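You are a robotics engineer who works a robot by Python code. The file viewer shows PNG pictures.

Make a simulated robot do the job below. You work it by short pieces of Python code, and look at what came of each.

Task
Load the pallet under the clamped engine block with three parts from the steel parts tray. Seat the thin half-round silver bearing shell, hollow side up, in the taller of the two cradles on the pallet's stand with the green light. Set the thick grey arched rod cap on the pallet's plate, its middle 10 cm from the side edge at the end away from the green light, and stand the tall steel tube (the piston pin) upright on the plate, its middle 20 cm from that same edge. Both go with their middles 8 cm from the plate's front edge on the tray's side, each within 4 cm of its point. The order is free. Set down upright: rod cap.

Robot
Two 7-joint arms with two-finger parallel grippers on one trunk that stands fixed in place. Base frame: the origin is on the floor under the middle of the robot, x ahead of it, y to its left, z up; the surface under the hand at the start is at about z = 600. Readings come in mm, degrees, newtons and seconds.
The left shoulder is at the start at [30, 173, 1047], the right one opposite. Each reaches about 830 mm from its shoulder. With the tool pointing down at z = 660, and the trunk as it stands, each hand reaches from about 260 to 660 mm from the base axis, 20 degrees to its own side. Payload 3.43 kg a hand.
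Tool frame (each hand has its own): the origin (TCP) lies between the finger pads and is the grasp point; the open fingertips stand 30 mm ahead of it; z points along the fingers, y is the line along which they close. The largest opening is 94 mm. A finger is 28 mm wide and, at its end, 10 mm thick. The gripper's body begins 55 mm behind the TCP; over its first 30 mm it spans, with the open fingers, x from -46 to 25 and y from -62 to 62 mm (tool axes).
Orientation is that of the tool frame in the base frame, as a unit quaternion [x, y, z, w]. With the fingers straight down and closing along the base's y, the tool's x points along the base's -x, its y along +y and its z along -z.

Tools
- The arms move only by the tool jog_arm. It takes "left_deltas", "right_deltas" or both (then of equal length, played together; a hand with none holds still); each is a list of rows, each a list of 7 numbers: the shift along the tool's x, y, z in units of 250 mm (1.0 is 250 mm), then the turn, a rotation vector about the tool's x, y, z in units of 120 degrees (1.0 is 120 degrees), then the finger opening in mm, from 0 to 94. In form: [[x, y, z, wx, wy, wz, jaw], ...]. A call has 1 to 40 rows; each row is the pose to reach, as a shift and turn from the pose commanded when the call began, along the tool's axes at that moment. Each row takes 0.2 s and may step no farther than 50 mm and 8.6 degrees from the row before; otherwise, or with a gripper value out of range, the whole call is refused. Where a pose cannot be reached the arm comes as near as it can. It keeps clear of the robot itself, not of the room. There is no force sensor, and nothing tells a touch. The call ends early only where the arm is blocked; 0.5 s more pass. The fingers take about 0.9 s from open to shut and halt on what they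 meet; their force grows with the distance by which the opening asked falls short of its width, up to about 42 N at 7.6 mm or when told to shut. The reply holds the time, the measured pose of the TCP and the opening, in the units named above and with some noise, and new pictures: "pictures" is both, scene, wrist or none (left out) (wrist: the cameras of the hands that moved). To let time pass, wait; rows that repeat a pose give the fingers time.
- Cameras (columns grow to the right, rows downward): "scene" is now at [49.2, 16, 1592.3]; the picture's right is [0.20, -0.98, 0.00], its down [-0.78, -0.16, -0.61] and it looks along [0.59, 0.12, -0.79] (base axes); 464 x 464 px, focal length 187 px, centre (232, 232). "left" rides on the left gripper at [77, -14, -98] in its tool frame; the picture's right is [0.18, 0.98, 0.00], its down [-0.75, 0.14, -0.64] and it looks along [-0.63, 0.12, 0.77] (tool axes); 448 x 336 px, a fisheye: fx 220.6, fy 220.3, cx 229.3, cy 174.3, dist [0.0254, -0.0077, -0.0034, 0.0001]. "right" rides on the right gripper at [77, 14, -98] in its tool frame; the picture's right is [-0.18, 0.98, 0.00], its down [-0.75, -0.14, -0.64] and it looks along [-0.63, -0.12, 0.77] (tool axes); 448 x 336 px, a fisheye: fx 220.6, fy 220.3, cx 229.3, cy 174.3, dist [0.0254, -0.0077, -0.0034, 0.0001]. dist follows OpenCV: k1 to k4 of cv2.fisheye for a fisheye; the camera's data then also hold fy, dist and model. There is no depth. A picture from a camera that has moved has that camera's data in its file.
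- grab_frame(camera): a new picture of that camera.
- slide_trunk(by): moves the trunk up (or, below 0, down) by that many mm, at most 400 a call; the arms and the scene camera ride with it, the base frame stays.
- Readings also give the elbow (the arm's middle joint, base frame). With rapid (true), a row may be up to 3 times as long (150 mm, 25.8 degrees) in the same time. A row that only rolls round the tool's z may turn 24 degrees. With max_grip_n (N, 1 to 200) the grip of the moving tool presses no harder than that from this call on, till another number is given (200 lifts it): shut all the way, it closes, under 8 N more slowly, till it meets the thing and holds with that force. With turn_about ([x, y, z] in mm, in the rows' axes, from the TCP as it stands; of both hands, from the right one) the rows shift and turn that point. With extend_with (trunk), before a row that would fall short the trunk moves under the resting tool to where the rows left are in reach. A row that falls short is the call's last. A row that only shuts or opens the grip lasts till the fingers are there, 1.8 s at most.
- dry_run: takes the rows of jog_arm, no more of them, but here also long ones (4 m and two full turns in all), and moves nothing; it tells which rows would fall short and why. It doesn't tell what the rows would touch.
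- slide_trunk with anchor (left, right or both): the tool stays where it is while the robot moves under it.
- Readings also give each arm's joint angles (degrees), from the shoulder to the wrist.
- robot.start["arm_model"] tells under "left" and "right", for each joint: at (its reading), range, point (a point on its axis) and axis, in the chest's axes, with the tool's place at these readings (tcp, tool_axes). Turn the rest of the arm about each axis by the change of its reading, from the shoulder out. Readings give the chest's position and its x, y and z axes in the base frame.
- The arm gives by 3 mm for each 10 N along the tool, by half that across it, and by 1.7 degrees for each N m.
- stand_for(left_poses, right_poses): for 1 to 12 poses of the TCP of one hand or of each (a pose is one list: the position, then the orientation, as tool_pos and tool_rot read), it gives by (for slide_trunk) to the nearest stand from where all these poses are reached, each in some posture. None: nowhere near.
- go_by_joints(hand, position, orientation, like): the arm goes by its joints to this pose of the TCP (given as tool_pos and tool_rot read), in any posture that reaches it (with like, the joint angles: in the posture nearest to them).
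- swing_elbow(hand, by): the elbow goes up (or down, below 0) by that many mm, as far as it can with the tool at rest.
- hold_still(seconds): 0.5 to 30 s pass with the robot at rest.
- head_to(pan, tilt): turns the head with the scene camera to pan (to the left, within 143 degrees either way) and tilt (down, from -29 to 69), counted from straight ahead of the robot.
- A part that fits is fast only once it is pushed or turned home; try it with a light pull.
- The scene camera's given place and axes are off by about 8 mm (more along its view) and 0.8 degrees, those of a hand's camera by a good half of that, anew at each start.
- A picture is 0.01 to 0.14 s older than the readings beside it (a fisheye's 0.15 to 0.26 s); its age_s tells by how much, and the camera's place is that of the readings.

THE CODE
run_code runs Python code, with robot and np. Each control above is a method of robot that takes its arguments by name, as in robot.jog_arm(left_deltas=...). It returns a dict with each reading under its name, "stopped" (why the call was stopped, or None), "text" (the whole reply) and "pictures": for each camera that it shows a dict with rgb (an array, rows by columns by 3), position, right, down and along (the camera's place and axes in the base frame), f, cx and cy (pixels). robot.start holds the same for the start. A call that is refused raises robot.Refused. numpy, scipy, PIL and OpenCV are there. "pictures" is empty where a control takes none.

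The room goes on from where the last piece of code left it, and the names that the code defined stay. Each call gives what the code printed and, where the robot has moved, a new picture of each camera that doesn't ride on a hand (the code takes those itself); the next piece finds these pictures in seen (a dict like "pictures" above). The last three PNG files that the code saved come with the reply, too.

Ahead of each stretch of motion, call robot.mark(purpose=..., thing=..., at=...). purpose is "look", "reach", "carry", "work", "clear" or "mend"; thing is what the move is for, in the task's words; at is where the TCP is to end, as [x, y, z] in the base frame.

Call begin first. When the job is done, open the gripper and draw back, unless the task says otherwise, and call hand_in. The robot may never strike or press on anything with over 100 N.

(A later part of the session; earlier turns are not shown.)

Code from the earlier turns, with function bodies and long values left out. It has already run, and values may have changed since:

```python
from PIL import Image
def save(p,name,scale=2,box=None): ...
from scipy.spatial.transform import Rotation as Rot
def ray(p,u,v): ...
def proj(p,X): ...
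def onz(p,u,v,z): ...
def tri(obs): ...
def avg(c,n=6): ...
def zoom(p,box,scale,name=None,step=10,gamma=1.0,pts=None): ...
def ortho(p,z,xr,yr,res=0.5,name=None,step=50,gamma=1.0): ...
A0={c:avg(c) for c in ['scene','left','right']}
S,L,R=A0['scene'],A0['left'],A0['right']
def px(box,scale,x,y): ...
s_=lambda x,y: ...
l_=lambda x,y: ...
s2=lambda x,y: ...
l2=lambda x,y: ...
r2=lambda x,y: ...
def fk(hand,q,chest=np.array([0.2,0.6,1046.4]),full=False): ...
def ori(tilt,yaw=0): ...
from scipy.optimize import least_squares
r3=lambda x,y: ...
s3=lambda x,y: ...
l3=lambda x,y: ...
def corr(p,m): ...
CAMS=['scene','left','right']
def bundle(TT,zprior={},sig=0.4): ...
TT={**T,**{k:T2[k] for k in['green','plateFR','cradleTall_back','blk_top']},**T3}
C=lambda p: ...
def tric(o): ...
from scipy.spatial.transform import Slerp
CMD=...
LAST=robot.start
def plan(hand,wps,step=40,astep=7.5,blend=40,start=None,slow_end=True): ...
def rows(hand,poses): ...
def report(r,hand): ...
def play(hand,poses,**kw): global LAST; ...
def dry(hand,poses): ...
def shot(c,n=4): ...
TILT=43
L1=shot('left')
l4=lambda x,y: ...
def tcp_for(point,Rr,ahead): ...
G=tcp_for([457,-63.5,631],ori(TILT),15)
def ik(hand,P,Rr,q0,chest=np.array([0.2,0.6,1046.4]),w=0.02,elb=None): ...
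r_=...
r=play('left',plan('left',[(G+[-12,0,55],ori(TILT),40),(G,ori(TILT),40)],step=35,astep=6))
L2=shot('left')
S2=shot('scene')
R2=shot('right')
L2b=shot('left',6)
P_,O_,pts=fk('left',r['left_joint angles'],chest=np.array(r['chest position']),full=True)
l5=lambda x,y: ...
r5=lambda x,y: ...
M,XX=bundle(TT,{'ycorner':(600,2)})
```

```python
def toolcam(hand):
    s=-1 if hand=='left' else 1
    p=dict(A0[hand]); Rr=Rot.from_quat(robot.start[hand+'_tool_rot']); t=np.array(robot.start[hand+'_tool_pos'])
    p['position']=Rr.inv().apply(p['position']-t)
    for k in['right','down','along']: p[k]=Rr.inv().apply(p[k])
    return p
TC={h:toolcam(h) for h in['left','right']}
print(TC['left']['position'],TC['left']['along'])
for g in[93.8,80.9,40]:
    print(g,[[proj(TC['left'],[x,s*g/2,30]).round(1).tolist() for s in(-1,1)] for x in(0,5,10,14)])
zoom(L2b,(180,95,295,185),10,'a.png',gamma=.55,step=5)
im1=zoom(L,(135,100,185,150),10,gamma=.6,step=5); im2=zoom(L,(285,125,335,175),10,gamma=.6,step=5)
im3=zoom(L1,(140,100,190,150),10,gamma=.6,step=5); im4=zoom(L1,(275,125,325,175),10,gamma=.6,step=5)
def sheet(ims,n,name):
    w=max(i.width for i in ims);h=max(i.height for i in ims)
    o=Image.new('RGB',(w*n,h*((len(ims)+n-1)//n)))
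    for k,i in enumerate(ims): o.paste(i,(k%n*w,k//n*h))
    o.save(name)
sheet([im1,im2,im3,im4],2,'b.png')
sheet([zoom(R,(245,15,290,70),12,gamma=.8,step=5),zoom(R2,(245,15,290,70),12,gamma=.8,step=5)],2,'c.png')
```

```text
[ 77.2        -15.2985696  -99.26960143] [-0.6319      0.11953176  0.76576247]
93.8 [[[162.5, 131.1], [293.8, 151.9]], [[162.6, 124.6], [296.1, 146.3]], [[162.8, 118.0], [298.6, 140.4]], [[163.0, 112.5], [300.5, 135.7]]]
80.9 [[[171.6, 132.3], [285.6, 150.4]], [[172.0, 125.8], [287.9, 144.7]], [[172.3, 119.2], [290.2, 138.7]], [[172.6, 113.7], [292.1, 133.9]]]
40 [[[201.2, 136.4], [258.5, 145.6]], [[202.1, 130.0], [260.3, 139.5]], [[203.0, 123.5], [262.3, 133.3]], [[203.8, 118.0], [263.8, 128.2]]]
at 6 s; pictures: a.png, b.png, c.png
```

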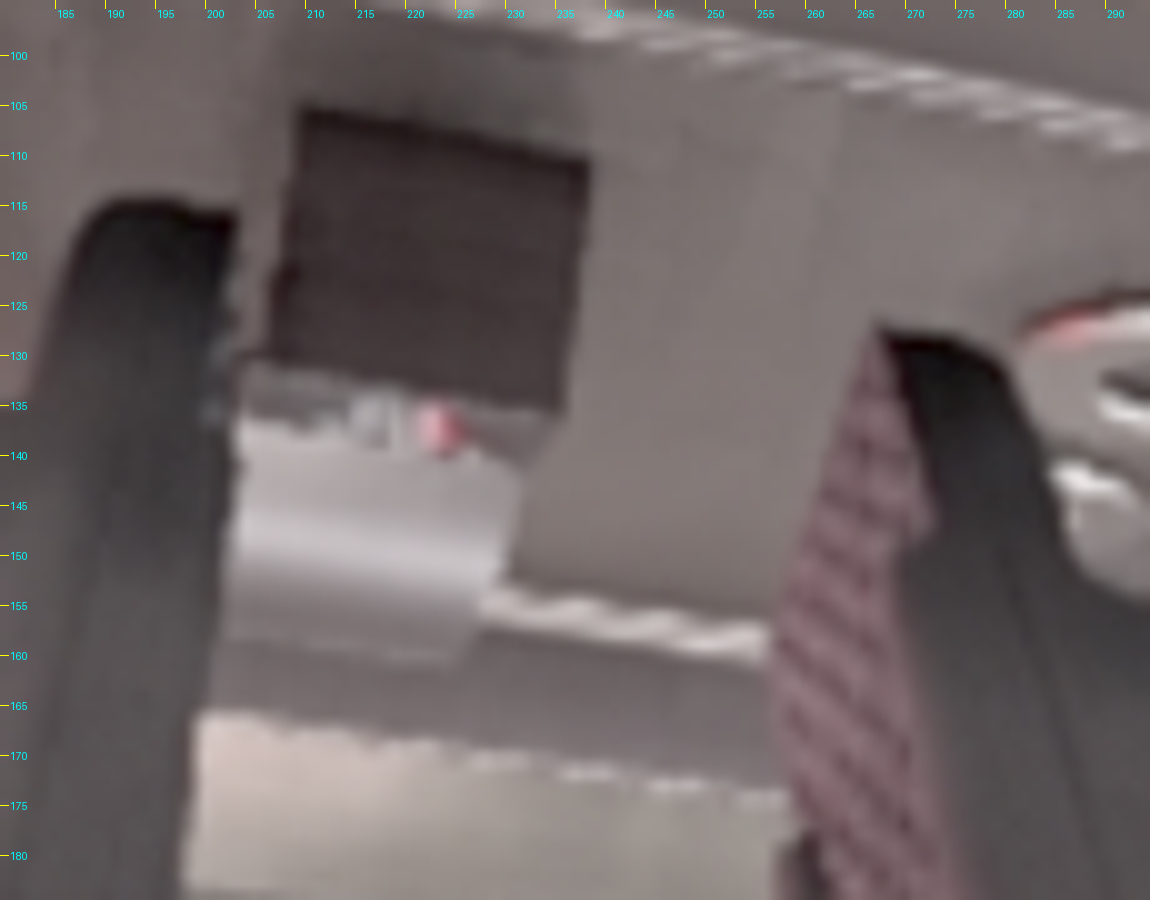

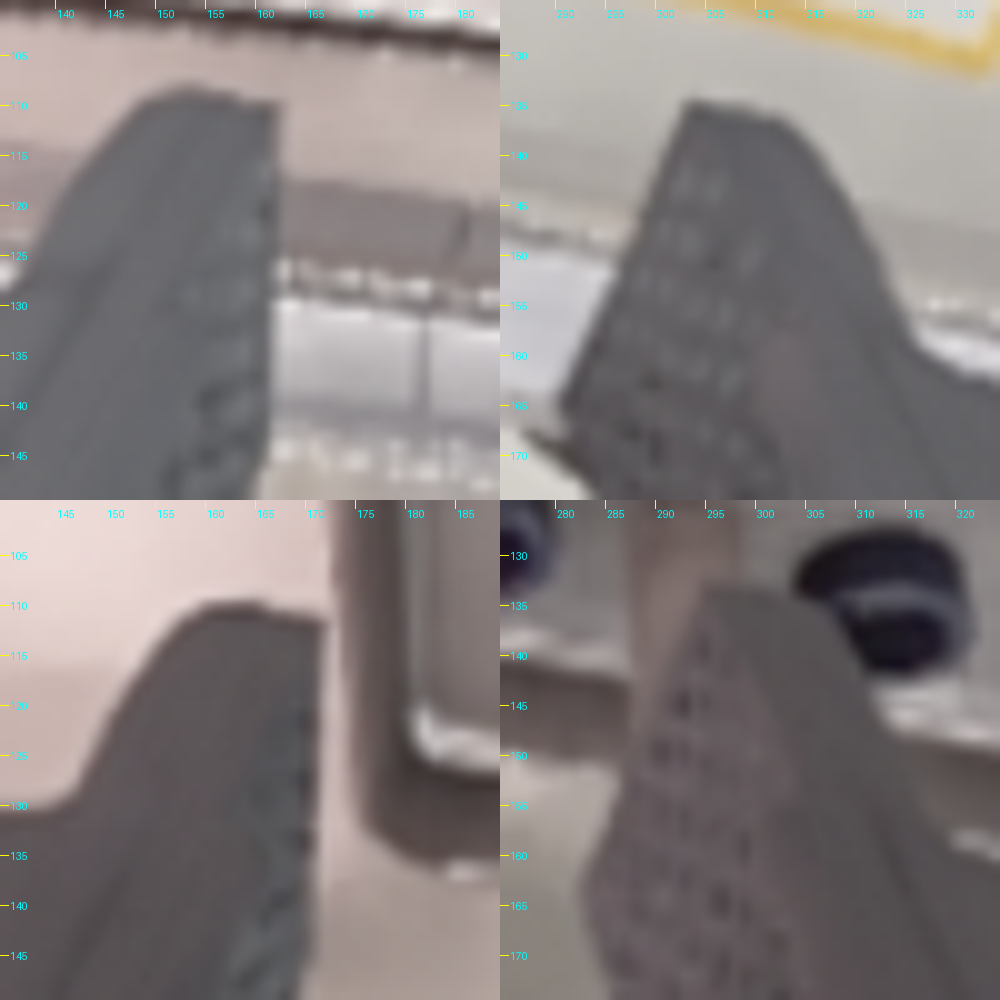

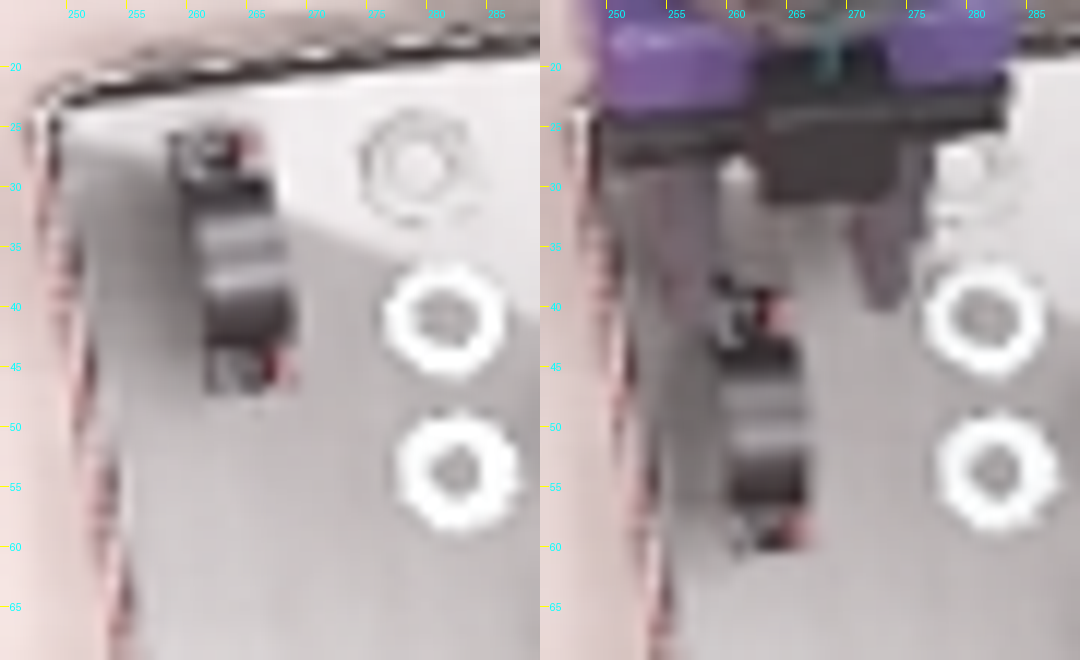

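```python
def nomcam(h):
    s=-1 if h=='left' else 1
    p=dict(A0[h]); 
    # nominal mount, averaged from readings
    return p
MOUNT={}
def mount_from(p,pos,quat):
    Rr=Rot.from_quat(quat); q=dict(p); q['position']=Rr.inv().apply(np.array(p['position'])-pos)
    for k in['right','down','along']: q[k]=Rr.inv().apply(p[k])
    return q
for h,s in(('left',-1),('right',1)):
    al=np.array([-0.6317,-s*0.1183,0.7662]); al/=np.linalg.norm(al)
    ri=np.array([-s*0.1843,0.9829,0]); ri-=al*(ri@al); ri/=np.linalg.norm(ri)
    q=dict(A0[h]); q.update(position=np.array([77.,s*14.4,-98.4]),right=ri,along=al,down=np.cross(al,ri)); MOUNT[h]=q
print(mount_from(L2b,r['left_tool_pos'],r['left_tool_rot'])['position'],mount_from(R,robot.start['right_tool_pos'],robot.start['right_tool_rot'])['position'],MOUNT['left']['down'])
FING=[('left',93.8,-1,162.5,109.7),('left',93.8,1,303,134.5),('left',80.9,-1,172.2,111.5),('left',80.9,1,295,133),('left',40,-1,203.2,115.7),('left',40,1,267.3,127)]
def bundle2(TT,zprior={},sig=0.4,ppos=.6,prot=.12,show=True,extra=None):
    keys=list(TT); X0=np.array([tri(TT[k])[0] for k in keys])
    pics=[]; 
    for k in keys:
        for p,u,v in TT[k]:
            if not any(p is q for q in pics): pics.append(p)
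    n=len(pics); idx={id(p):i for i,p in enumerate(pics)}
    ob=[[ (j,u,v) for j,k in enumerate(keys) for q,u,v in TT[k] if q is p] for p in pics]
    def un(x): return {c:x[6*i:6*i+6] for i,c in enumerate(CAMS)},x[18:21],x[21:21+6*n].reshape(n,6),x[21+6*n:].reshape(-1,3)
    def res(x):
        M,F,E,X=un(x); r=[]
        for i,p in enumerate(pics):
            q=corr(p,M[p['cam']]+E[i]); o=np.array(ob[i]); r+=list(((proj(q,X[o[:,0].astype(int)])-o[:,1:])/sig).ravel())
        for k in zprior: r.append((X[keys.index(k)][2]-zprior[k][0])/zprior[k][1])
        for h,g,s,u,v in FING: r+=list((proj(corr(MOUNT[h],M[h]),[14+F[0],s*(g/2+F[1]),30+F[2]])-[u,v])/.5)
        r+=list(F/[1,1,1]); r+=list((E/([ppos]*3+[prot]*3)).ravel())
        r+=list(M['scene']/[4,4,7,.5,.5,.5])
        for c in['left','right']: r+=list(M[c]/[2.,2.,3.5,.3,.3,.3])
        if extra: r+=list(extra(dict(zip(keys,X))))
        return np.array(r)
    o=least_squares(res,np.r_[np.zeros(21+6*n),X0.ravel()],loss='soft_l1',f_scale=2)
    M,F,E,X=un(o.x); XX=dict(zip(keys,X))
    for i,p in enumerate(pics): p['E']=E[i]
    print({k:v.round(2) for k,v in M.items()},F.round(2)); print(E.round(2))
    if show:
        for k in keys:
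            if k[:2] not in('e_','bo'): print(k,XX[k].round(1),[np.round(proj(corr(p,M[p['cam']]+p['E']),XX[k])-[u,v],1).tolist() for p,u,v in TT[k]])
    return M,XX
C=lambda p:corr(p,M[p['cam']]+p.get('E',0))
TT['wash1']=TT['wash1'][:4]
TT['ring1']=TT['ring1'][:4]
M,XX=bundle2(TT,{'ycorner':(600,2)})
```

```text
[ 76.42850321 -12.26113804 -97.45197993] [ 76.6046466   15.4        -97.75340465] [-0.75303732  0.14119929 -0.64264886]
{'scene': array([-3.15,  0.27, -0.72, -0.26, -0.61, -0.23]), 'left': array([-2.08,  0.58,  0.19, -0.29,  0.2 , -0.01]), 'right': array([ 0.04,  1.07, -1.76, -0.14,  0.38, -0.12])} [-0.12  1.07  0.28]
[[-0.07  0.01 -0.01 -0.01 -0.03 -0.01]
 [ 0.03  0.09  0.13 -0.08  0.01  0.07]
 [ 0.    0.09 -0.05 -0.02  0.05 -0.02]
 [ 0.18 -0.6  -0.06  0.12  0.02 -0.  ]
 [-0.29  0.53  0.05 -0.09 -0.02  0.02]]
ring1 [572.6 188.3 613.5] [[0.2, -0.1], [-0.1, 0.0], [0.3, -0.1], [-0.0, -0.1]]
ring2 [575.  114.4 609.8] [[-0.1, 0.1], [-0.0, 0.0], [0.0, 0.0]]
ring3 [575.2  39.6 613.7] [[0.2, -0.1], [-0.3, -0.0], [0.3, 0.1], [0.1, -0.1]]
wash1 [439.   -7.2 604.2] [[-0.2, 0.2], [0.3, -0.1], [-0.1, -0.2], [-0.1, 0.1]]
wash2 [483.   -5.3 602.9] [[-0.0, 0.2], [0.5, -0.3], [-0.3, -0.2], [0.2, 0.2], [-0.2, -0.0]]
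wash3 [528.6  -6.8 602. ] [[0.2, 0.4], [0.6, 0.0], [-0.4, -0.1], [-0.0, 0.2]]
brass [515.4  46.5 621.7] [[0.0, -0.0], [0.7, 0.0], [-0.1, 0.3], [-0.1, -0.3], [0.0, 0.2]]
pintop [575.7  77.8 653.7] [[0.2, 0.2], [0.3, 0.3], [-0.5, 0.0], [0.1, 0.1]]
captop [457.2 -62.3 628.8] [[-0.0, -0.2], [0.0, -0.1], [-0.1, -0.0]]
ycorner [607.3 279.7 599. ] [[0.3, -0.5], [-0.1, 0.0], [0.2, -0.3]]
green [ 709.4 -227.5  980.1] [[0.1, -0.0], [0.0, 0.0], [0.0, -0.0]]
plateFR [ 674.  -242.1  790.4] [[-0.4, 0.1], [-0.2, -0.5], [0.0, 0.5]]
cradleTall_back [ 752.8 -203.3  972.6] [[0.1, -0.2], [0.0, -0.0], [-0.0, -0.1]]
blk_top [732.1 -86.6 888.2] [[-0.0, -0.1], [-0.0, -0.1]]
post_e_top [996.3 284.1 988.8] [[-0.0, 0.1], [0.0, 0.1]]
plateFL [672.6 348.6 794.2] [[-0.9, -0.3], [-0.3, -0.0], [-0.1, -0.1]]
capH1 [429.1 -63.3 619.3] [[0.1, -0.1], [-0.6, 0.2], [0.3, 0.2]]
capH2 [489.  -62.4 622.2] [[0.0, -0.2], [-1.0, 0.6], [0.6, -0.1]]
at 6 s; pictures: none, as the robot has not moved
```

```python
l6=lambda x,y:(L2b,*px((180,95),10,x,y))
R2['E']=R['E']
cL=C(L2b)
for nm,xy in[('bl',(300,107)),('br',(592,160))]:
    for z in(601,602,603): print(nm,z,onz(cL,*l6(*xy)[1:],z).round(1))
print('H1 new',tric([l6(395,415),(R2,*px((245,15),12,742-540,312))]))
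for nm,a,b in[('H1',(205,152),(742-540,312)),('H2',(232,372),(765-540,533)),('top',(235,247),(770-540,415))]:
    z=630 if nm=='top' else 621
    pa=onz(C(R),*px((245,15),12,*a),z); pb=onz(C(R2),*px((245,15),12,*b),z); print(nm,pa.round(1),pb.round(1),(pb-pa).round(1))
for x in(463,466,470):
    for xy in[(267,360),(565,415)]:
        o,d=ray(cL,*l6(*xy)[1:]); print(x,(o+d*(x-o[0])/d[0]).round(1))
o,d=ray(cL,*l6(455,660)[1:]); print('arch top right',[(o+d*(x-o[0])/d[0]).round(1) for x in(495,500,505)])
# rim corner
print('rim',tric([(L2b,150,93),(L1,*px((0,0),2.5,434,40))]))
ortho(C(L1),618,(390,560),(-130,0),0.2,'a.png',step=10,gamma=.7)
ortho(C(R2),621,(390,560),(-130,0),0.2,'b.png',step=10,gamma=.9)
```

```text
bl 601 [466.3 -80.1 601. ]
bl 602 [464.1 -80.1 602. ]
bl 603 [461.9 -80.  603. ]
br 601 [467.1 -59.4 601. ]
br 602 [464.9 -59.7 602. ]
br 603 [462.7 -60.  603. ]
H1 new (array([472.4073033 , -71.75228464, 620.11714722]), [array([-2.1, -0.6]), array([ 0.5, -0.1])])
H1 [428.4 -66.6 621. ] [472.3 -73.4 621. ] [43.9 -6.8  0. ]
H2 [489.9 -67.8 621. ] [535.1 -75.4 621. ] [45.1 -7.6  0. ]
top [454.5 -63.6 630. ] [500.5 -70.9 630. ] [46.  -7.3  0. ]
463 [463.  -79.5 620.7]
463 [463.  -59.6 621.3]
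466 [466.  -79.5 619.8]
466 [466.  -59.2 620.4]
470 [470.  -79.6 618.5]
470 [470.  -58.7 619.1]
arch top right [array([495. , -61.6, 632.6]), array([500. , -61.2, 631.6]), array([505. , -60.7, 630.7])]
rim (array([ 411.75859174, -107.20347323,  623.50349437]), [array([-2.8, -0.2]), array([1.2, 0.3])])
at 6 s; pictures: a.png, b.png
```

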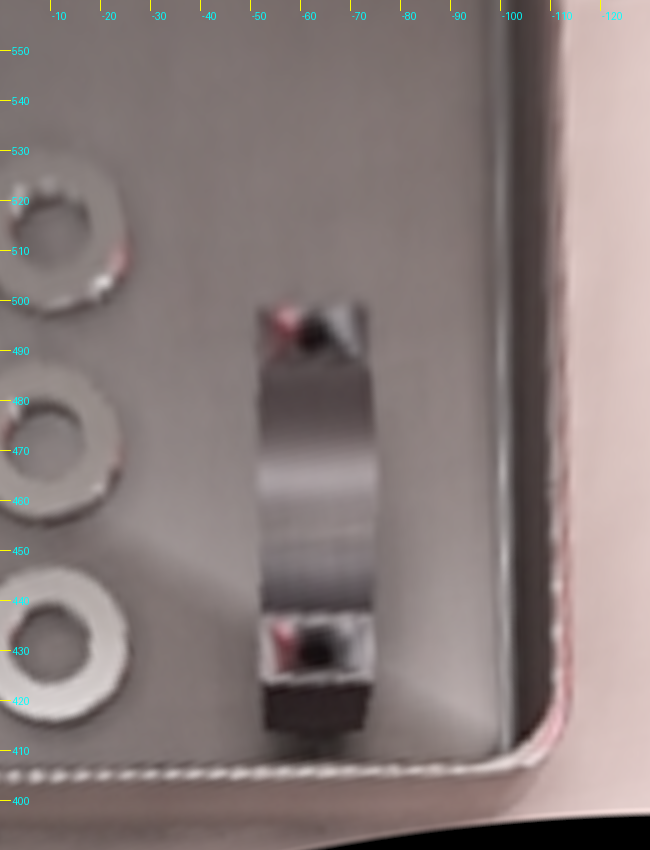

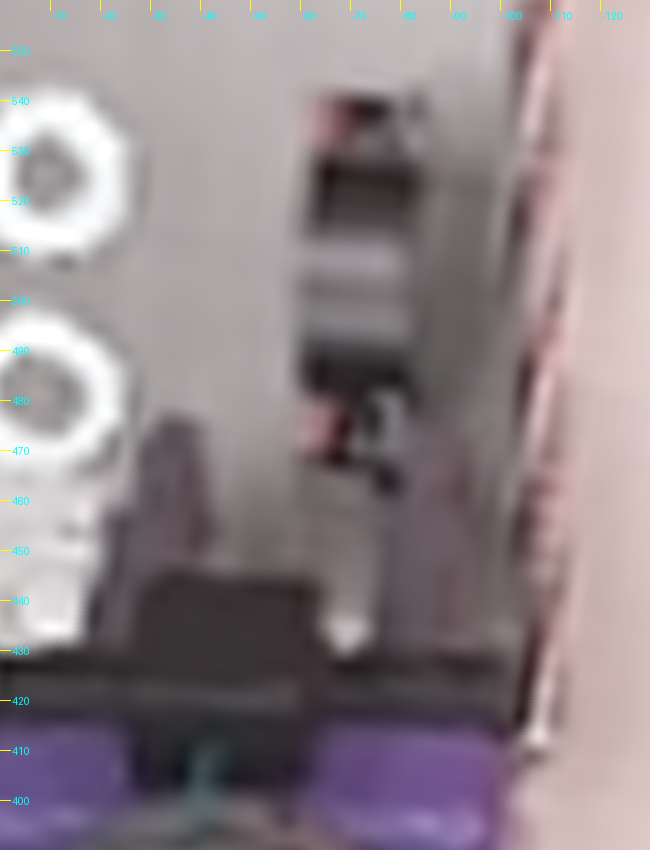

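```python
cm=corr(MOUNT['left'],M['left'])
def onx(p,u,v,x):
    o,d=ray(p,u,v); return o+d*(x-o[0])/d[0]
for nm,uv in[('tip in',(203.2,115.7)),('tip out',(187,118)),('step',(182,134.8)),('shoulder',(172.3,135.3)),('mid',(166,158)),('base',(155,189))]:
    print(nm,onx(cm,*uv,14).round(1),onx(cm,*uv,10).round(1))
# rim line on the -y side, from L1 and R2 and L
for z in(616,620,624):
    print(z,onz(C(L1),*l4(117,300)[1:],z).round(1),onz(C(L),*l_(96,400)[1:],z).round(1),onz(C(R),*r_(118,450)[1:],z).round(1),onz(cL,*px((130,30),4,120,375),z).round(1))
for p in plan('left',[(G+[-12,0,55],ori(TILT),40),(G,ori(TILT),40)],step=35,astep=6,start=[np.array([425,-40,770.]),ori(25),80]): print(p[0].round(1),round(p[2]))
```

```text
tip in [ 14.  -21.2  30.2] [ 10.  -21.5  38.5]
tip out [ 14.  -30.7  23.7] [ 10.  -31.6  31.6]
step [ 14.  -30.1   3.1] [ 10.  -31.    9.7]
shoulder [ 14.  -35.1   1.3] [ 10.  -36.3   7.7]
mid [ 14.  -33.8 -18.9] [ 10.  -34.9 -13.8]
base [ 14.  -33.8 -39.3] [ 10.  -34.9 -35.5]
Traceback (most recent call last):
  File "code18", line 8, in <module>
    print(z,onz(C(L1),*l4(117,300)[1:],z).round(1),onz(C(L),*l_(96,400)[1:],z).round(1),onz(C(R),*r_(118,450)[1:],z).round(1),onz(cL,*px((130,30),4,120,375),z).round(1))
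                                                                                                  ~~^^^^^^^^^
TypeError: 'scipy.spatial.transform._rotation.Rotation' object is not callable
at 6 s; pictures: none, as the robot has not moved
```

```python
r_=lambda x,y:(R,*px((240,5),9,x,y))
for z in(616,620,624):
    print(z,onz(C(L1),*l4(117,300)[1:],z).round(1),onz(C(L),*l_(96,400)[1:],z).round(1),onz(C(R),*r_(118,450)[1:],z).round(1),onz(cL,*px((130,30),4,120,375),z).round(1))
for p in plan('left',[(G+[-12,0,55],ori(TILT),40),(G,ori(TILT),40)],step=35,astep=6,start=[np.array([425,-40,770.]),ori(25),80]): print(p[0].round(1),round(p[2]))
print(CMD['left'][0])
```

```text
616 [ 504.5 -110.9  616. ] [ 521.8 -109.   616. ] [ 516.1 -107.6  616. ] [ 475.8 -113.8  616. ]
620 [ 500.9 -109.9  620. ] [ 520.6 -107.3  620. ] [ 515.4 -107.9  620. ] [ 463.4 -110.9  620. ]
624 [ 497.2 -108.8  624. ] [ 519.4 -105.7  624. ] [ 514.7 -108.2  624. ] [ 451.1 -108.   624. ]
[426.1 -42.6 762.1] 76
[428.2 -47.7 746.2] 67
[431.4 -55.  722.9] 55
[436.1 -61.6 692.9] 43
[441.2 -63.5 667.5] 40
[445.  -63.5 649.9] 40
[446.8 -63.5 642. ] 40
[446.7700246  -63.5        641.97030552]
at 6 s; pictures: none, as the robot has not moved
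```

```python
G=tcp_for([501.5,-70.7,628],ori(TILT,-1),15); print(G)
robot.mark(purpose='mend',thing='rod cap',at=G.tolist())
c0=CMD['left'][0]
r=play('left',plan('left',[(c0+[-2,0,26],ori(TILT),40),(G+[-4,0,30],ori(TILT,-1),35)],step=16,astep=4,blend=12))
L3=shot('left'); R3=shot('right'); R3['E']=R['E']
print(mount_from(L3,r['left_tool_pos'],r['left_tool_rot'])['position'])
zoom(L3,(160,60,330,200),7,'a.png',gamma=.6,pts=[[465,-80,602],[465,-59.7,602],[501.5,-81.5,631],[501.5,-60,631]])
ortho(C(R3),625,(390,560),(-130,0),0.2,'b.png',step=10,gamma=.9)
```

```text
[491.27158267 -70.52146231 638.97030552]
left t 7.7 stopped None pos [487.  -69.1 670.5] err [-0.3  1.4  1.5] rot err [0.02 0.18 0.02] gap 39.1 
  q [-23.6, 83.0, 1.7, 98.6, -136.6, 48.5, 151.3] elbow [328.0, 51.3, 1096.4] chest [-1.4, 0.7, 1046.7]
[ 76.72990614 -15.69785663 -98.08842338]
at 8 s; pictures: scene, a.png, b.png
```

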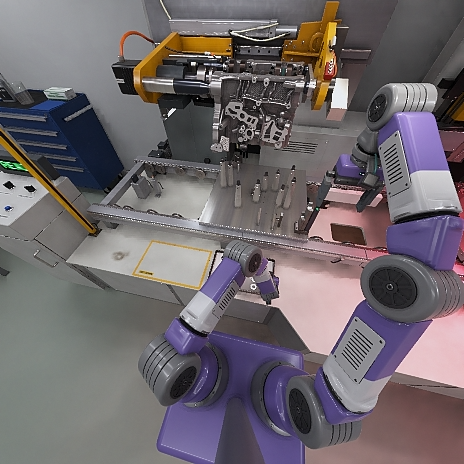

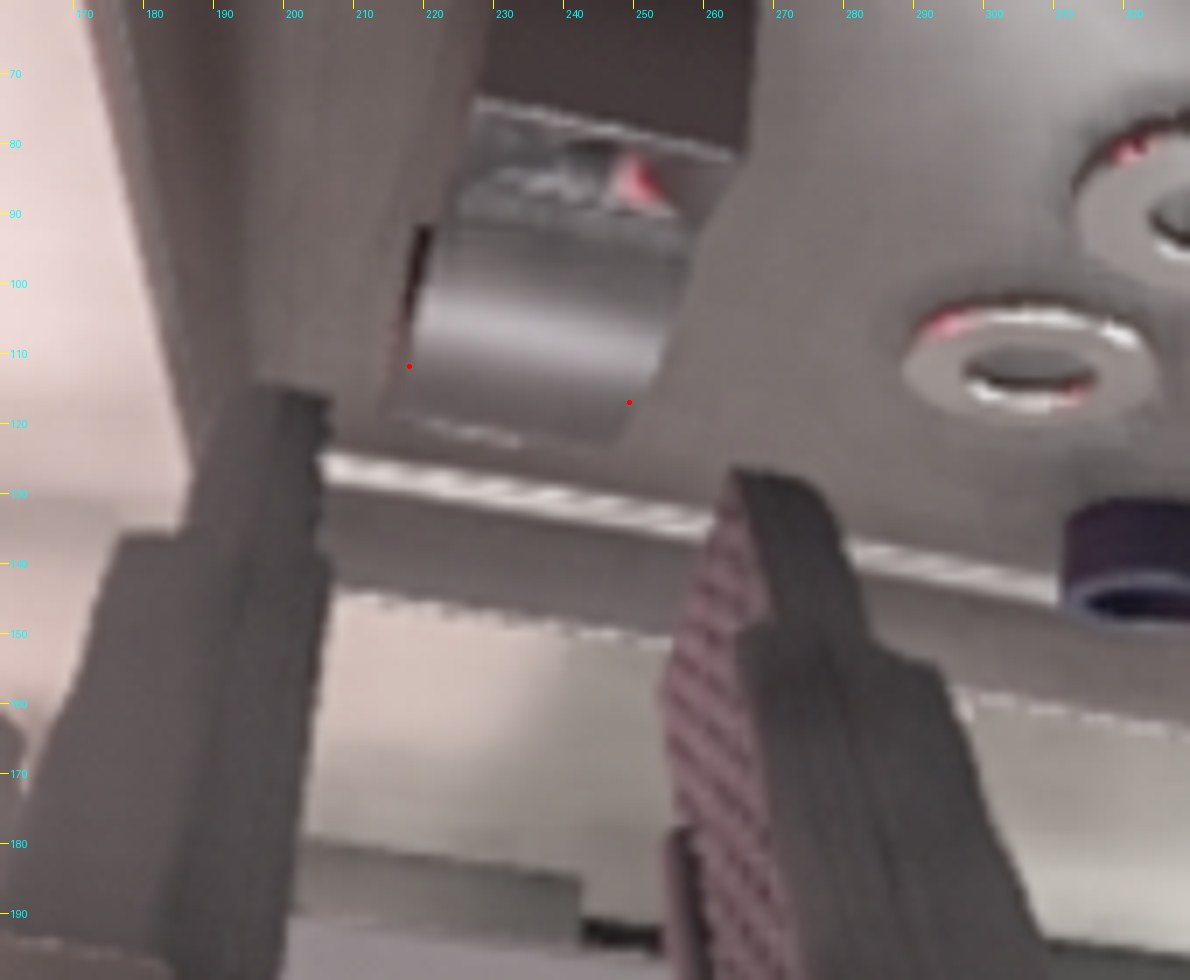

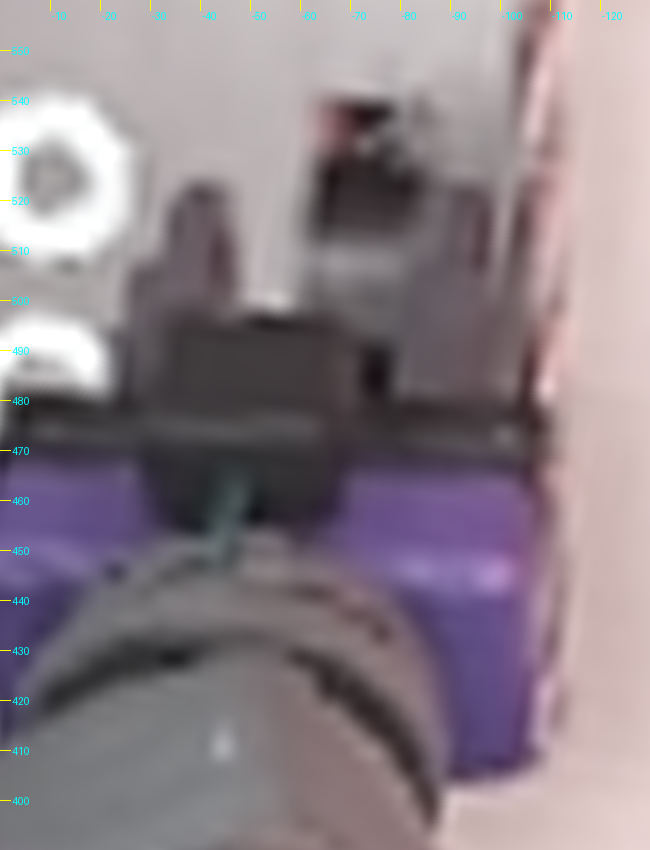

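```python
robot.mark(purpose='reach',thing='rod cap',at=G.tolist())
r=play('left',plan('left',[(G,ori(TILT,-1),35)],step=14,astep=4))
L4=shot('left')
print(mount_from(L4,r['left_tool_pos'],r['left_tool_rot'])['position'])
zoom(L4,(160,60,330,200),7,'a.png',gamma=.6,pts=[[465,-80,602],[465,-59.7,602],[501.5,-81.5,631],[501.5,-60,631]])
```

```text
left t 9.0 stopped None pos [490.8 -69.7 640.6] err [-0.5  0.8  1.6] rot err [0.02 0.18 0.02] gap 34.9 
  q [-22.8, 88.1, 0.4, 93.6, -138.4, 47.6, 152.6] elbow [331.0, 45.5, 1069.2] chest [-0.7, -0.8, 1047.6]
[ 76.65388142 -12.08152579 -96.7898197 ]
at 9 s; pictures: scene, a.png
```

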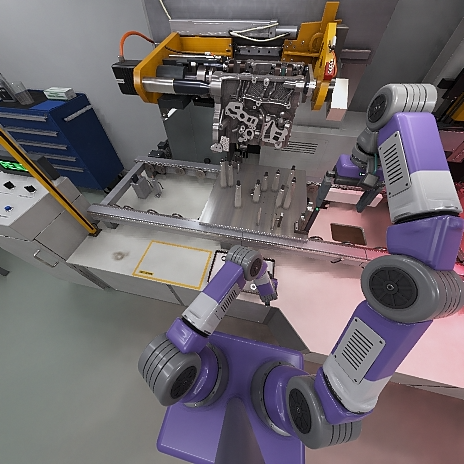

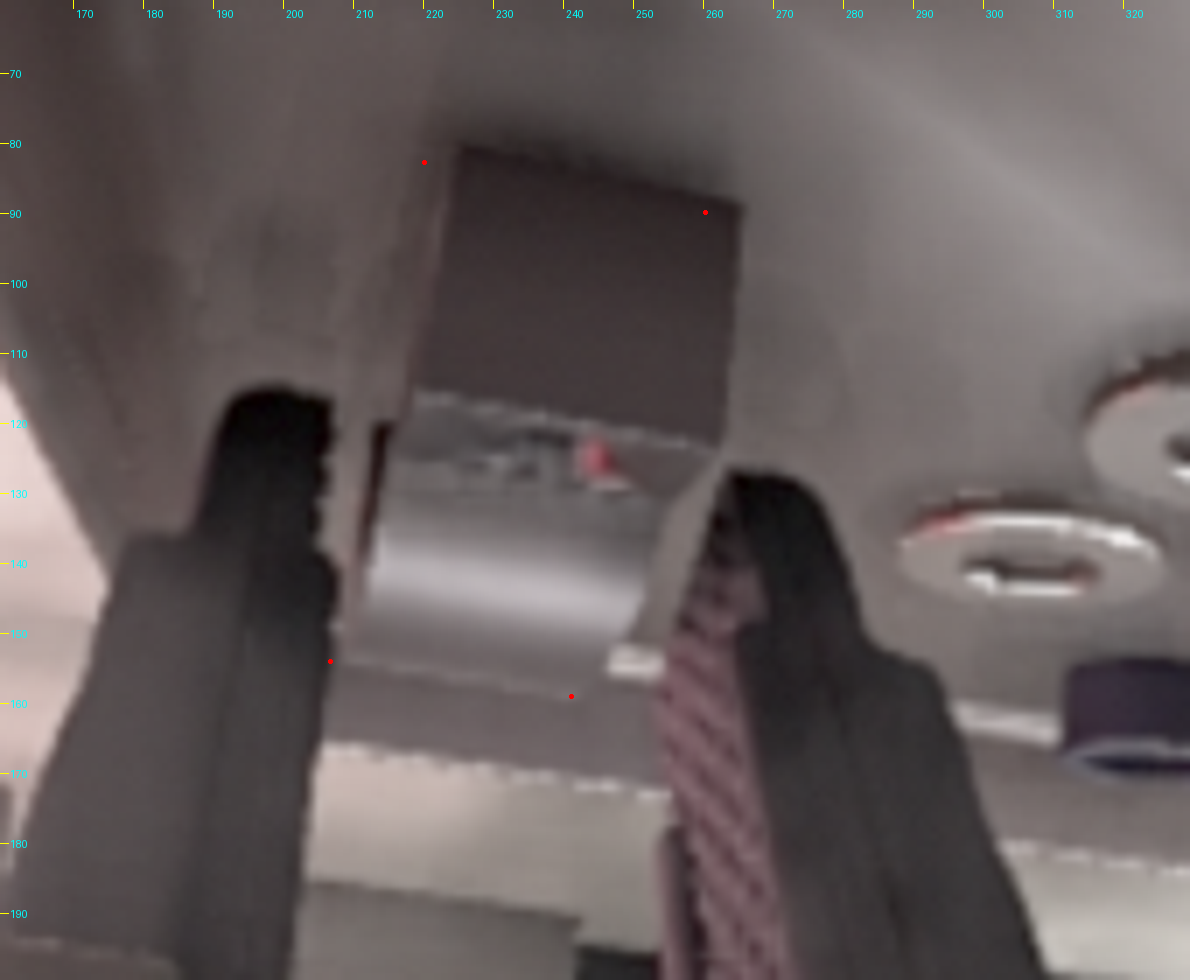

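```python
robot.mark(purpose='reach',thing='rod cap',at=G.tolist())
r=play('left',[[CMD['left'][0],CMD['left'][1],0]])
L5=shot('left')
zoom(L5,(160,60,330,200),7,'a.png',gamma=.6)
def sim(hand,ps,q=None,every=1):
    q=np.array(q if q is not None else LAST[hand+'_joint angles'],float)
    for i,(p,rr,j) in enumerate(ps):
        q2,e=ik(hand,p,rr,q); 
        if i%every==0 or i==len(ps)-1: print(i,p.round(0),q2.round(0),'maxstep',np.abs(q2-q).max().round(0),'e',round(e,1),'elb',fk(hand,q2,full=True)[2][3].round(0))
        q=q2
    return q
for yw in(0,25):
    print('yaw',yw)
    ps=plan('left',[(G+[0,0,70],ori(TILT,-1),0),([540,60,860],ori(TILT,yw),0),([640,190,885],ori(TILT,yw),0),([735,240,870],ori(TILT,yw),0)])
    sim('left',ps)
```

```text
left t 9.8 stopped None pos [490.7 -69.7 640.6] err [-0.6  0.8  1.6] rot err [ 0.06  0.18 -0.09] gap 21.8 
  q [-22.8, 88.1, 0.4, 93.6, -138.5, 47.6, 152.6] elbow [331.0, 45.5, 1069.2] chest [-0.8, -0.8, 1047.6]
yaw 0
0 [491. -71. 653.] [ -23.   86.    1.   95. -138.   48.  152.] maxstep 2.0 e 0.0 elb [ 327.   48. 1078.]
1 [491. -70. 681.] [ -24.   82.    1.   99. -136.   48.  151.] maxstep 5.0 e 0.0 elb [ 325.   52. 1104.]
2 [495. -59. 718.] [ -25.   75.    1.  104. -134.   46.  150.] maxstep 7.0 e 0.0 elb [ 321.   65. 1139.]
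3 [504. -36. 749.] [ -23.   68.    0.  108. -135.   44.  149.] maxstep 6.0 e 0.0 elb [ 318.   87. 1169.]
4 [514. -11. 778.] [ -22.   62.   -1.  112. -135.   41.  147.] maxstep 6.0 e 0.0 elb [ 311.  109. 1196.]
5 [523.  14. 807.] [ -21.   56.   -2.  114. -135.   38.  145.] maxstep 6.0 e 0.0 elb [ 300.  131. 1221.]
6 [533.  40. 836.] [ -20.   51.   -4.  116. -134.   34.  142.] maxstep 6.0 e 0.0 elb [ 287.  150. 1244.]
7 [548.  68. 858.] [ -18.   46.   -7.  115. -134.   29.  138.] maxstep 5.0 e 0.0 elb [ 276.  169. 1258.]
8 [570. 100. 868.] [ -16.   45.   -9.  111. -135.   24.  135.] maxstep 5.0 e 0.0 elb [ 275.  184. 1259.]
9 [594. 131. 874.] [ -13.   45.  -11.  107. -136.   18.  133.] maxstep 6.0 e 0.0 elb [ 277.  197. 1256.]
10 [618. 162. 880.] [ -11.   45.  -14.  101. -137.   12.  131.] maxstep 6.0 e 0.0 elb [ 281.  205. 1250.]
11 [646. 190. 882.] [ -10.   48.  -18.   94. -136.    5.  130.] maxstep 8.0 e 0.0 elb [ 290.  207. 1238.]
12 [679. 211. 879.] [ -10.   53.  -23.   83. -136.   -2.  132.] maxstep 10.0 e 0.0 elb [ 306.  199. 1216.]
13 [707. 225. 874.] [ -10.   59.  -28.   73. -136.   -9.  135.] maxstep 10.0 e 0.0 elb [ 320.  192. 1190.]
14 [726. 235. 871.] [  -9.   63.  -31.   65. -136.  -14.  138.] maxstep 8.0 e 0.0 elb [ 330.  189. 1169.]
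15 [735. 240. 870.] [  -8.   65.  -32.   61. -136.  -16.  139.] maxstep 4.0 e 0.0 elb [ 334.  189. 1158.]
yaw 25
0 [491. -71. 653.] [ -23.   86.    1.   95. -138.   48.  152.] maxstep 2.0 e 0.0 elb [ 327.   48. 1078.]
1 [491. -70. 681.] [ -24.   82.    1.   99. -136.   48.  151.] maxstep 5.0 e 0.0 elb [ 325.   52. 1104.]
2 [495. -59. 718.] [ -25.   75.    1.  103. -132.   47.  150.] maxstep 6.0 e 0.0 elb [ 320.   62. 1138.]
3 [504. -36. 749.] [ -25.   70.    1.  106. -127.   47.  148.] maxstep 6.0 e 0.0 elb [ 315.   76. 1166.]
4 [514. -11. 778.] [ -24.   65.    0.  108. -121.   46.  145.] maxstep 6.0 e 0.0 elb [ 309.   92. 1190.]
5 [523.  14. 807.] [ -24.   60.   -1.  109. -114.   45.  142.] maxstep 6.0 e 0.0 elb [ 301.  107. 1212.]
6 [533.  40. 836.] [ -23.   55.   -1.  109. -108.   45.  137.] maxstep 7.0 e 0.0 elb [ 292.  123. 1231.]
7 [548.  68. 858.] [ -21.   52.   -2.  107. -103.   44.  132.] maxstep 5.0 e 0.0 elb [ 287.  141. 1242.]
8 [570. 100. 868.] [ -18.   50.   -3.  105. -102.   41.  127.] maxstep 5.0 e 0.0 elb [ 287.  159. 1244.]
9 [594. 131. 874.] [ -15.   49.   -4.  101. -101.   38.  121.] maxstep 6.0 e 0.0 elb [ 290.  176. 1241.]
10 [618. 162. 880.] [-11.  49.  -5.  96. -99.  35. 115.] maxstep 7.0 e 0.0 elb [ 293.  191. 1236.]
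11 [646. 190. 882.] [ -7.  51.  -5.  89. -94.  32. 106.] maxstep 9.0 e 0.0 elb [ 301.  204. 1223.]
12 [679. 211. 879.] [ -3.  55.  -2.  79. -88.  31.  95.] maxstep 11.0 e 0.0 elb [ 314.  215. 1198.]
13 [707. 225. 874.] [  0.  59.   1.  69. -82.  32.  84.] maxstep 10.0 e 0.0 elb [ 326.  222. 1172.]
14 [726. 235. 871.] [  3.  63.   4.  61. -79.  33.  76.] maxstep 8.0 e 0.0 elb [ 333.  226. 1150.]
15 [735. 240. 870.] [  4.  65.   5.  57. -77.  34.  73.] maxstep 4.0 e 0.0 elb [ 337.  226. 1138.]
at 10 s; pictures: scene, a.png
```

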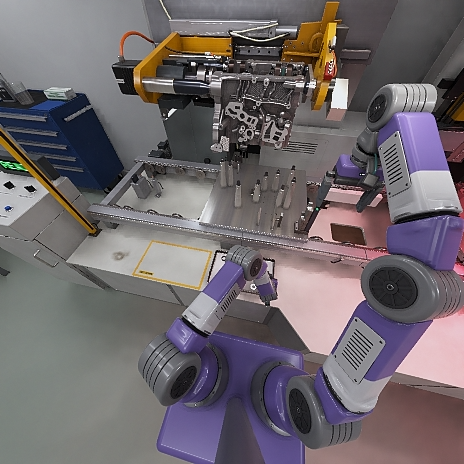

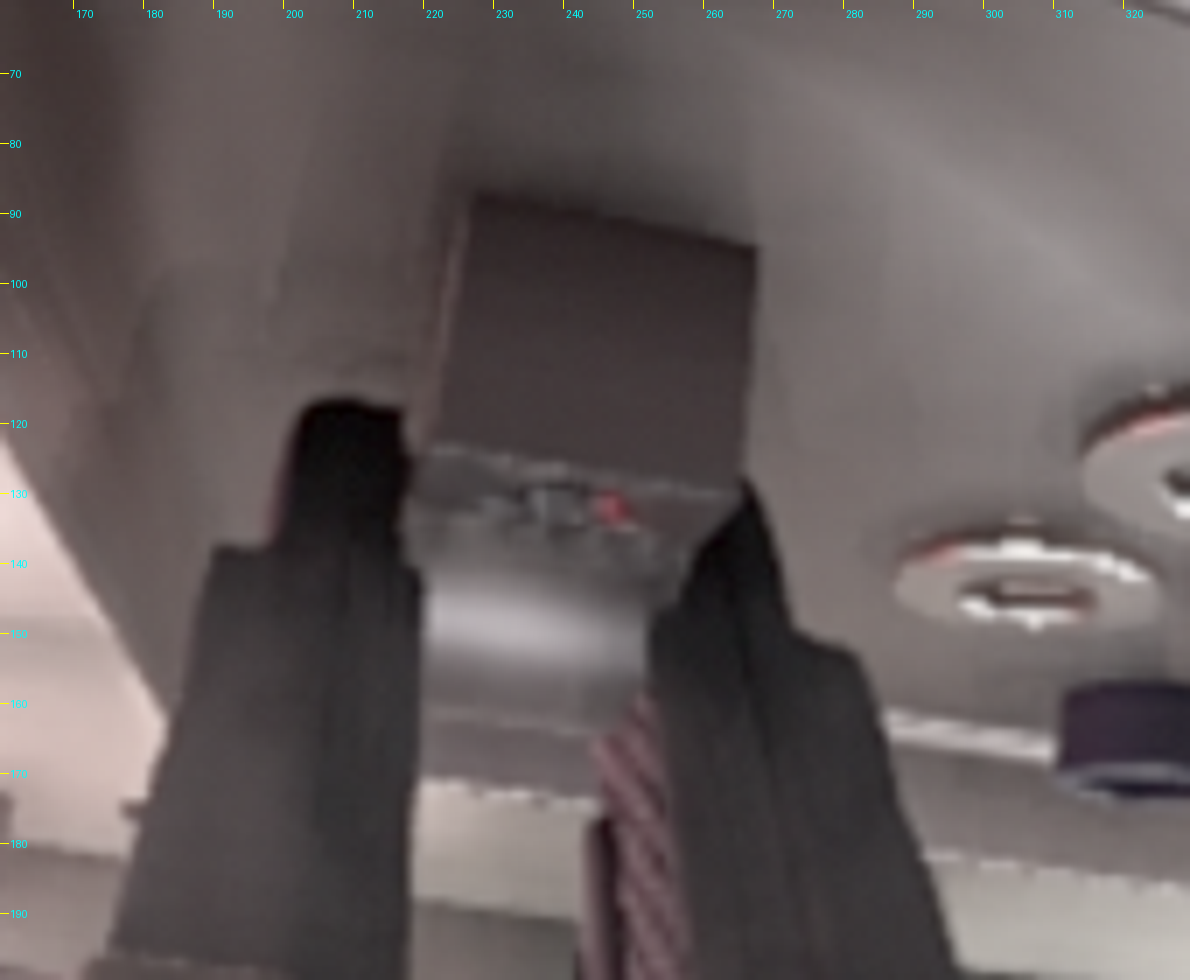

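```python
print(L5['position'],L4['position'],mount_from(L5,r['left_tool_pos'],r['left_tool_rot'])['position'])
zoom(L5,(275,100,448,235),7,'a.png',gamma=.7,pts=[XX[k] for k in['wash2','wash3','brass','pintop','ring1','ring2','ring3']])
zoom(L5,(0,0,448,336),2.5,'b.png',step=20,gamma=.7)
```

```text
[368.5 -79.7 659.5] [368.6 -79.7 659.5] [ 76.63176919 -12.29487359 -96.78046308]
at 10 s; pictures: a.png, b.png
```

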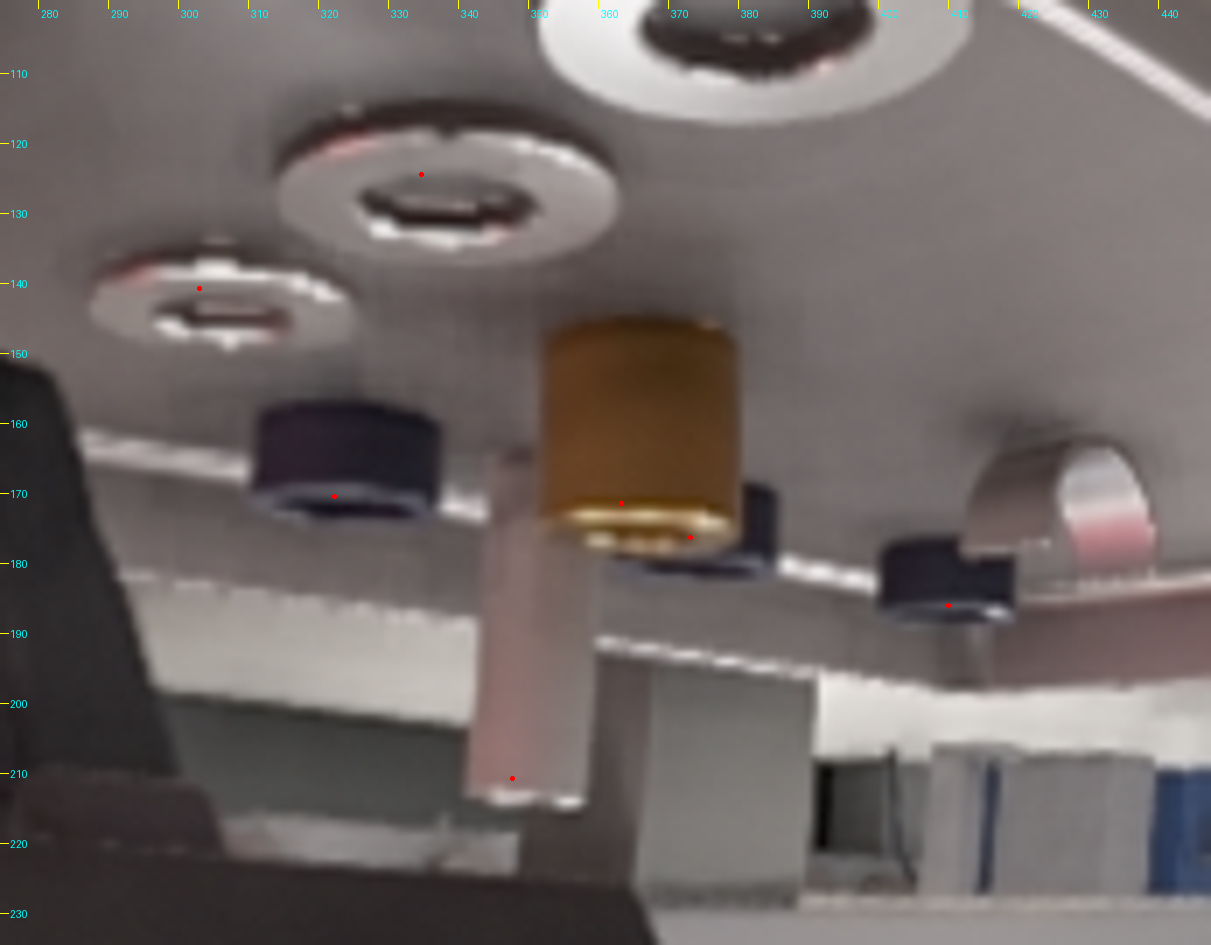

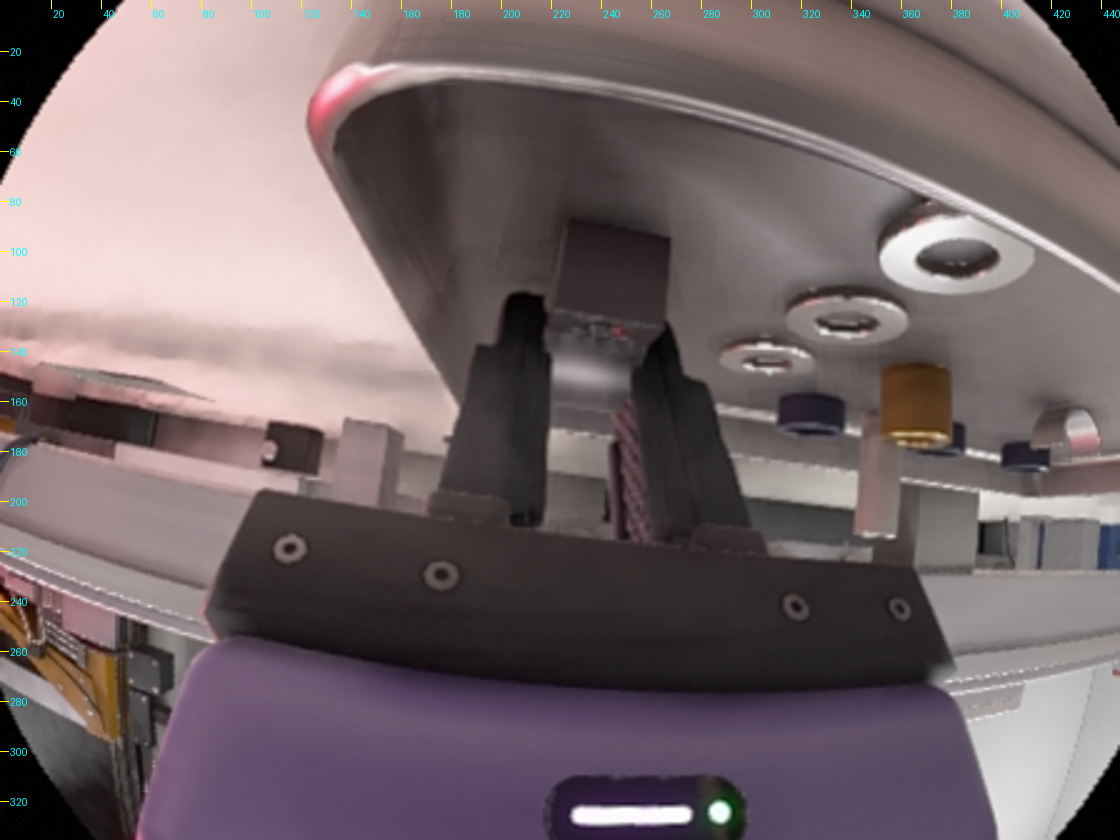

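```python
l7=lambda x,y:(L5,*px((275,100),7,x,y))
for k in TT: TT[k]=[o for o in TT[k] if o[0] is not L2b]
TT['wash1'].append((L5,*px((0,0),2.5,957,257))); TT['wash2'].append(l7(448,199)); TT['wash3'].append(l7(223,311))
TT['brass'].append(l7(638,533)); TT['pintop'].append(l7(526,800)); TT['ring3'].append(l7(344,500)); TT['ring1'].append(l7(946,609))
for k in ['capH1','capH2','captop']: TT.pop(k)
M,XX=bundle2(TT,{'ycorner':(600,1.5)},ppos=1.2,prot=.12)
cL=C(L5)
print('cap rear bottom',[onx(cL,*px((160,60),7,*xy),x).round(1) for x in(465,468) for xy in[(472,195),(758,247)]])
print('pin bottom',onx(cL,*l7(530,452)[1:],XX['pintop'][0]-7).round(1))
for nm,p,rd in[('L5',L5,r)]:
    m=mount_from(p,rd['left_tool_pos'],rd['left_tool_rot']); print(m['along'],m['right'],MOUNT['left']['along'],MOUNT['left']['right'])
```

```text
{'scene': array([-2.77,  0.46, -0.37, -0.27, -0.61, -0.18]), 'left': array([-2.19,  0.83, -0.35, -0.25,  0.24, -0.01]), 'right': array([-0.1 ,  0.64, -2.51, -0.09,  0.38, -0.11])} [-0.06  1.18  0.13]
[[-0.24  0.04 -0.01 -0.02 -0.03 -0.01]
 [-0.15 -0.03  0.41 -0.03 -0.05  0.12]
 [-0.04  0.23 -0.28 -0.01  0.05 -0.02]
 [ 0.56  0.16  0.6  -0.    0.03 -0.01]
 [-0.69  0.17 -0.81 -0.01  0.04 -0.02]]
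ring1 [571.1 187.1 616.5] [[0.3, -0.2], [-0.3, 0.2], [0.3, 0.1], [-0.1, -0.0], [0.3, -0.1]]
ring2 [573.1 114.  611.9] [[-0.1, 0.1], [-0.1, 0.1], [0.0, 0.0]]
ring3 [573.5  39.4 616.5] [[0.2, -0.1], [-0.4, 0.1], [0.4, 0.3], [0.0, -0.3], [0.1, 0.1]]
wash1 [438.1  -7.3 607.8] [[-0.2, 0.0], [0.1, 0.2], [0.1, 0.1], [-0.2, -0.0], [0.1, -0.0]]
wash2 [481.   -5.3 607.3] [[0.0, 0.1], [0.3, -0.2], [-0.2, -0.2], [0.2, 0.1], [-0.2, 0.0]]
wash3 [525.7  -6.6 607. ] [[0.1, 0.4], [0.4, -0.1], [-0.2, -0.2], [0.2, 0.2], [-0.1, -0.0]]
brass [512.1  45.4 627.5] [[0.2, 0.0], [0.2, -0.2], [-0.1, 0.1], [0.0, 0.1], [-0.0, -0.0]]
pintop [572.2  77.8 659.3] [[0.1, 0.1], [0.1, 0.2], [-0.1, -0.2], [-0.0, 0.0]]
ycorner [605.9 279.3 599.7] [[0.2, -0.4], [0.0, 0.0], [0.1, -0.3]]
green [ 707.9 -227.5  980.4] [[0.1, -0.0], [0.0, 0.0], [0.0, -0.0]]
plateFR [ 672.2 -241.9  791.3] [[-0.4, 0.1], [-0.2, -0.5], [0.0, 0.5]]
cradleTall_back [ 751.2 -203.3  972.9] [[0.0, -0.1], [0.0, 0.0], [-0.0, -0.1]]
blk_top [729.8 -86.7 889.6] [[-0.0, -0.1], [-0.0, -0.1]]
post_e_top [993.1 282.5 990.2] [[-0.0, 0.1], [0.0, 0.1]]
plateFL [670.4 347.3 796.3] [[-0.9, -0.2], [-0.3, -0.0], [-0.1, -0.1]]
cap rear bottom [array([465. , -78.6, 605.6]), array([465. , -57.8, 605.5]), array([468. , -78.5, 603.9]), array([468. , -57. , 603.7])]
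pin bottom [565.2  68.9 605.5]
[-0.63136172  0.11883429  0.76642226] [ 1.84296090e-01  9.82885880e-01 -5.26885557e-04] [-0.63166772  0.11829395  0.76616084] [1.84202839e-01 9.82888245e-01 1.11268238e-04]
at 10 s; pictures: none, as the robot has not moved
```

```python
YW=22
def settle(ps,n=1,f=0.04):
    # ease the very end so that the picture is taken at rest
    a,b=ps[-2],ps[-1]
    mid=[b[0]+(a[0]-b[0])*0.15,Slerp([0,1],Rot.concatenate([b[1],a[1]]))(0.15),b[2]]
    return ps[:-1]+[mid]+[b]*n
H=np.array([741,243,862.])
ps=settle(plan('left',[(G+[0,0,70],ori(TILT,-1),0),([530,50,865],ori(TILT,YW),0),([640,185,890],ori(TILT,YW),0),(H,ori(TILT,YW),0)],step=36,blend=60),2)
dry('left',ps)
robot.mark(purpose='carry',thing='rod cap',at=[741,243,829])
r=play('left',ps)
L6=shot('left'); S6=shot('scene')
print(mount_from(L6,r['left_tool_pos'],r['left_tool_rot'])['position'])
zoom(L6,(0,0,448,336),2.7,'a.png',step=20,gamma=.8,pts=[XX['plateFL'],XX['post_e_top']])
zoom(S6,(170,140,340,260),7,'b.png',gamma=.8)
```

```text
20 rows: every row is in reach
left t 14.2 stopped None pos [740. 242. 862.] err [-1. -1.  0.] rot err [ 0.03 -0.14 -0.31] gap 21.8 
  q [4.0, 65.9, 3.0, 55.7, -73.4, 30.3, 67.8] elbow [338.0, 227.1, 1134.8] chest [-0.6, -0.7, 1047.1]
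[ 75.79731886 -14.64923164 -98.71624216]
at 14 s; pictures: scene, a.png, b.png
```

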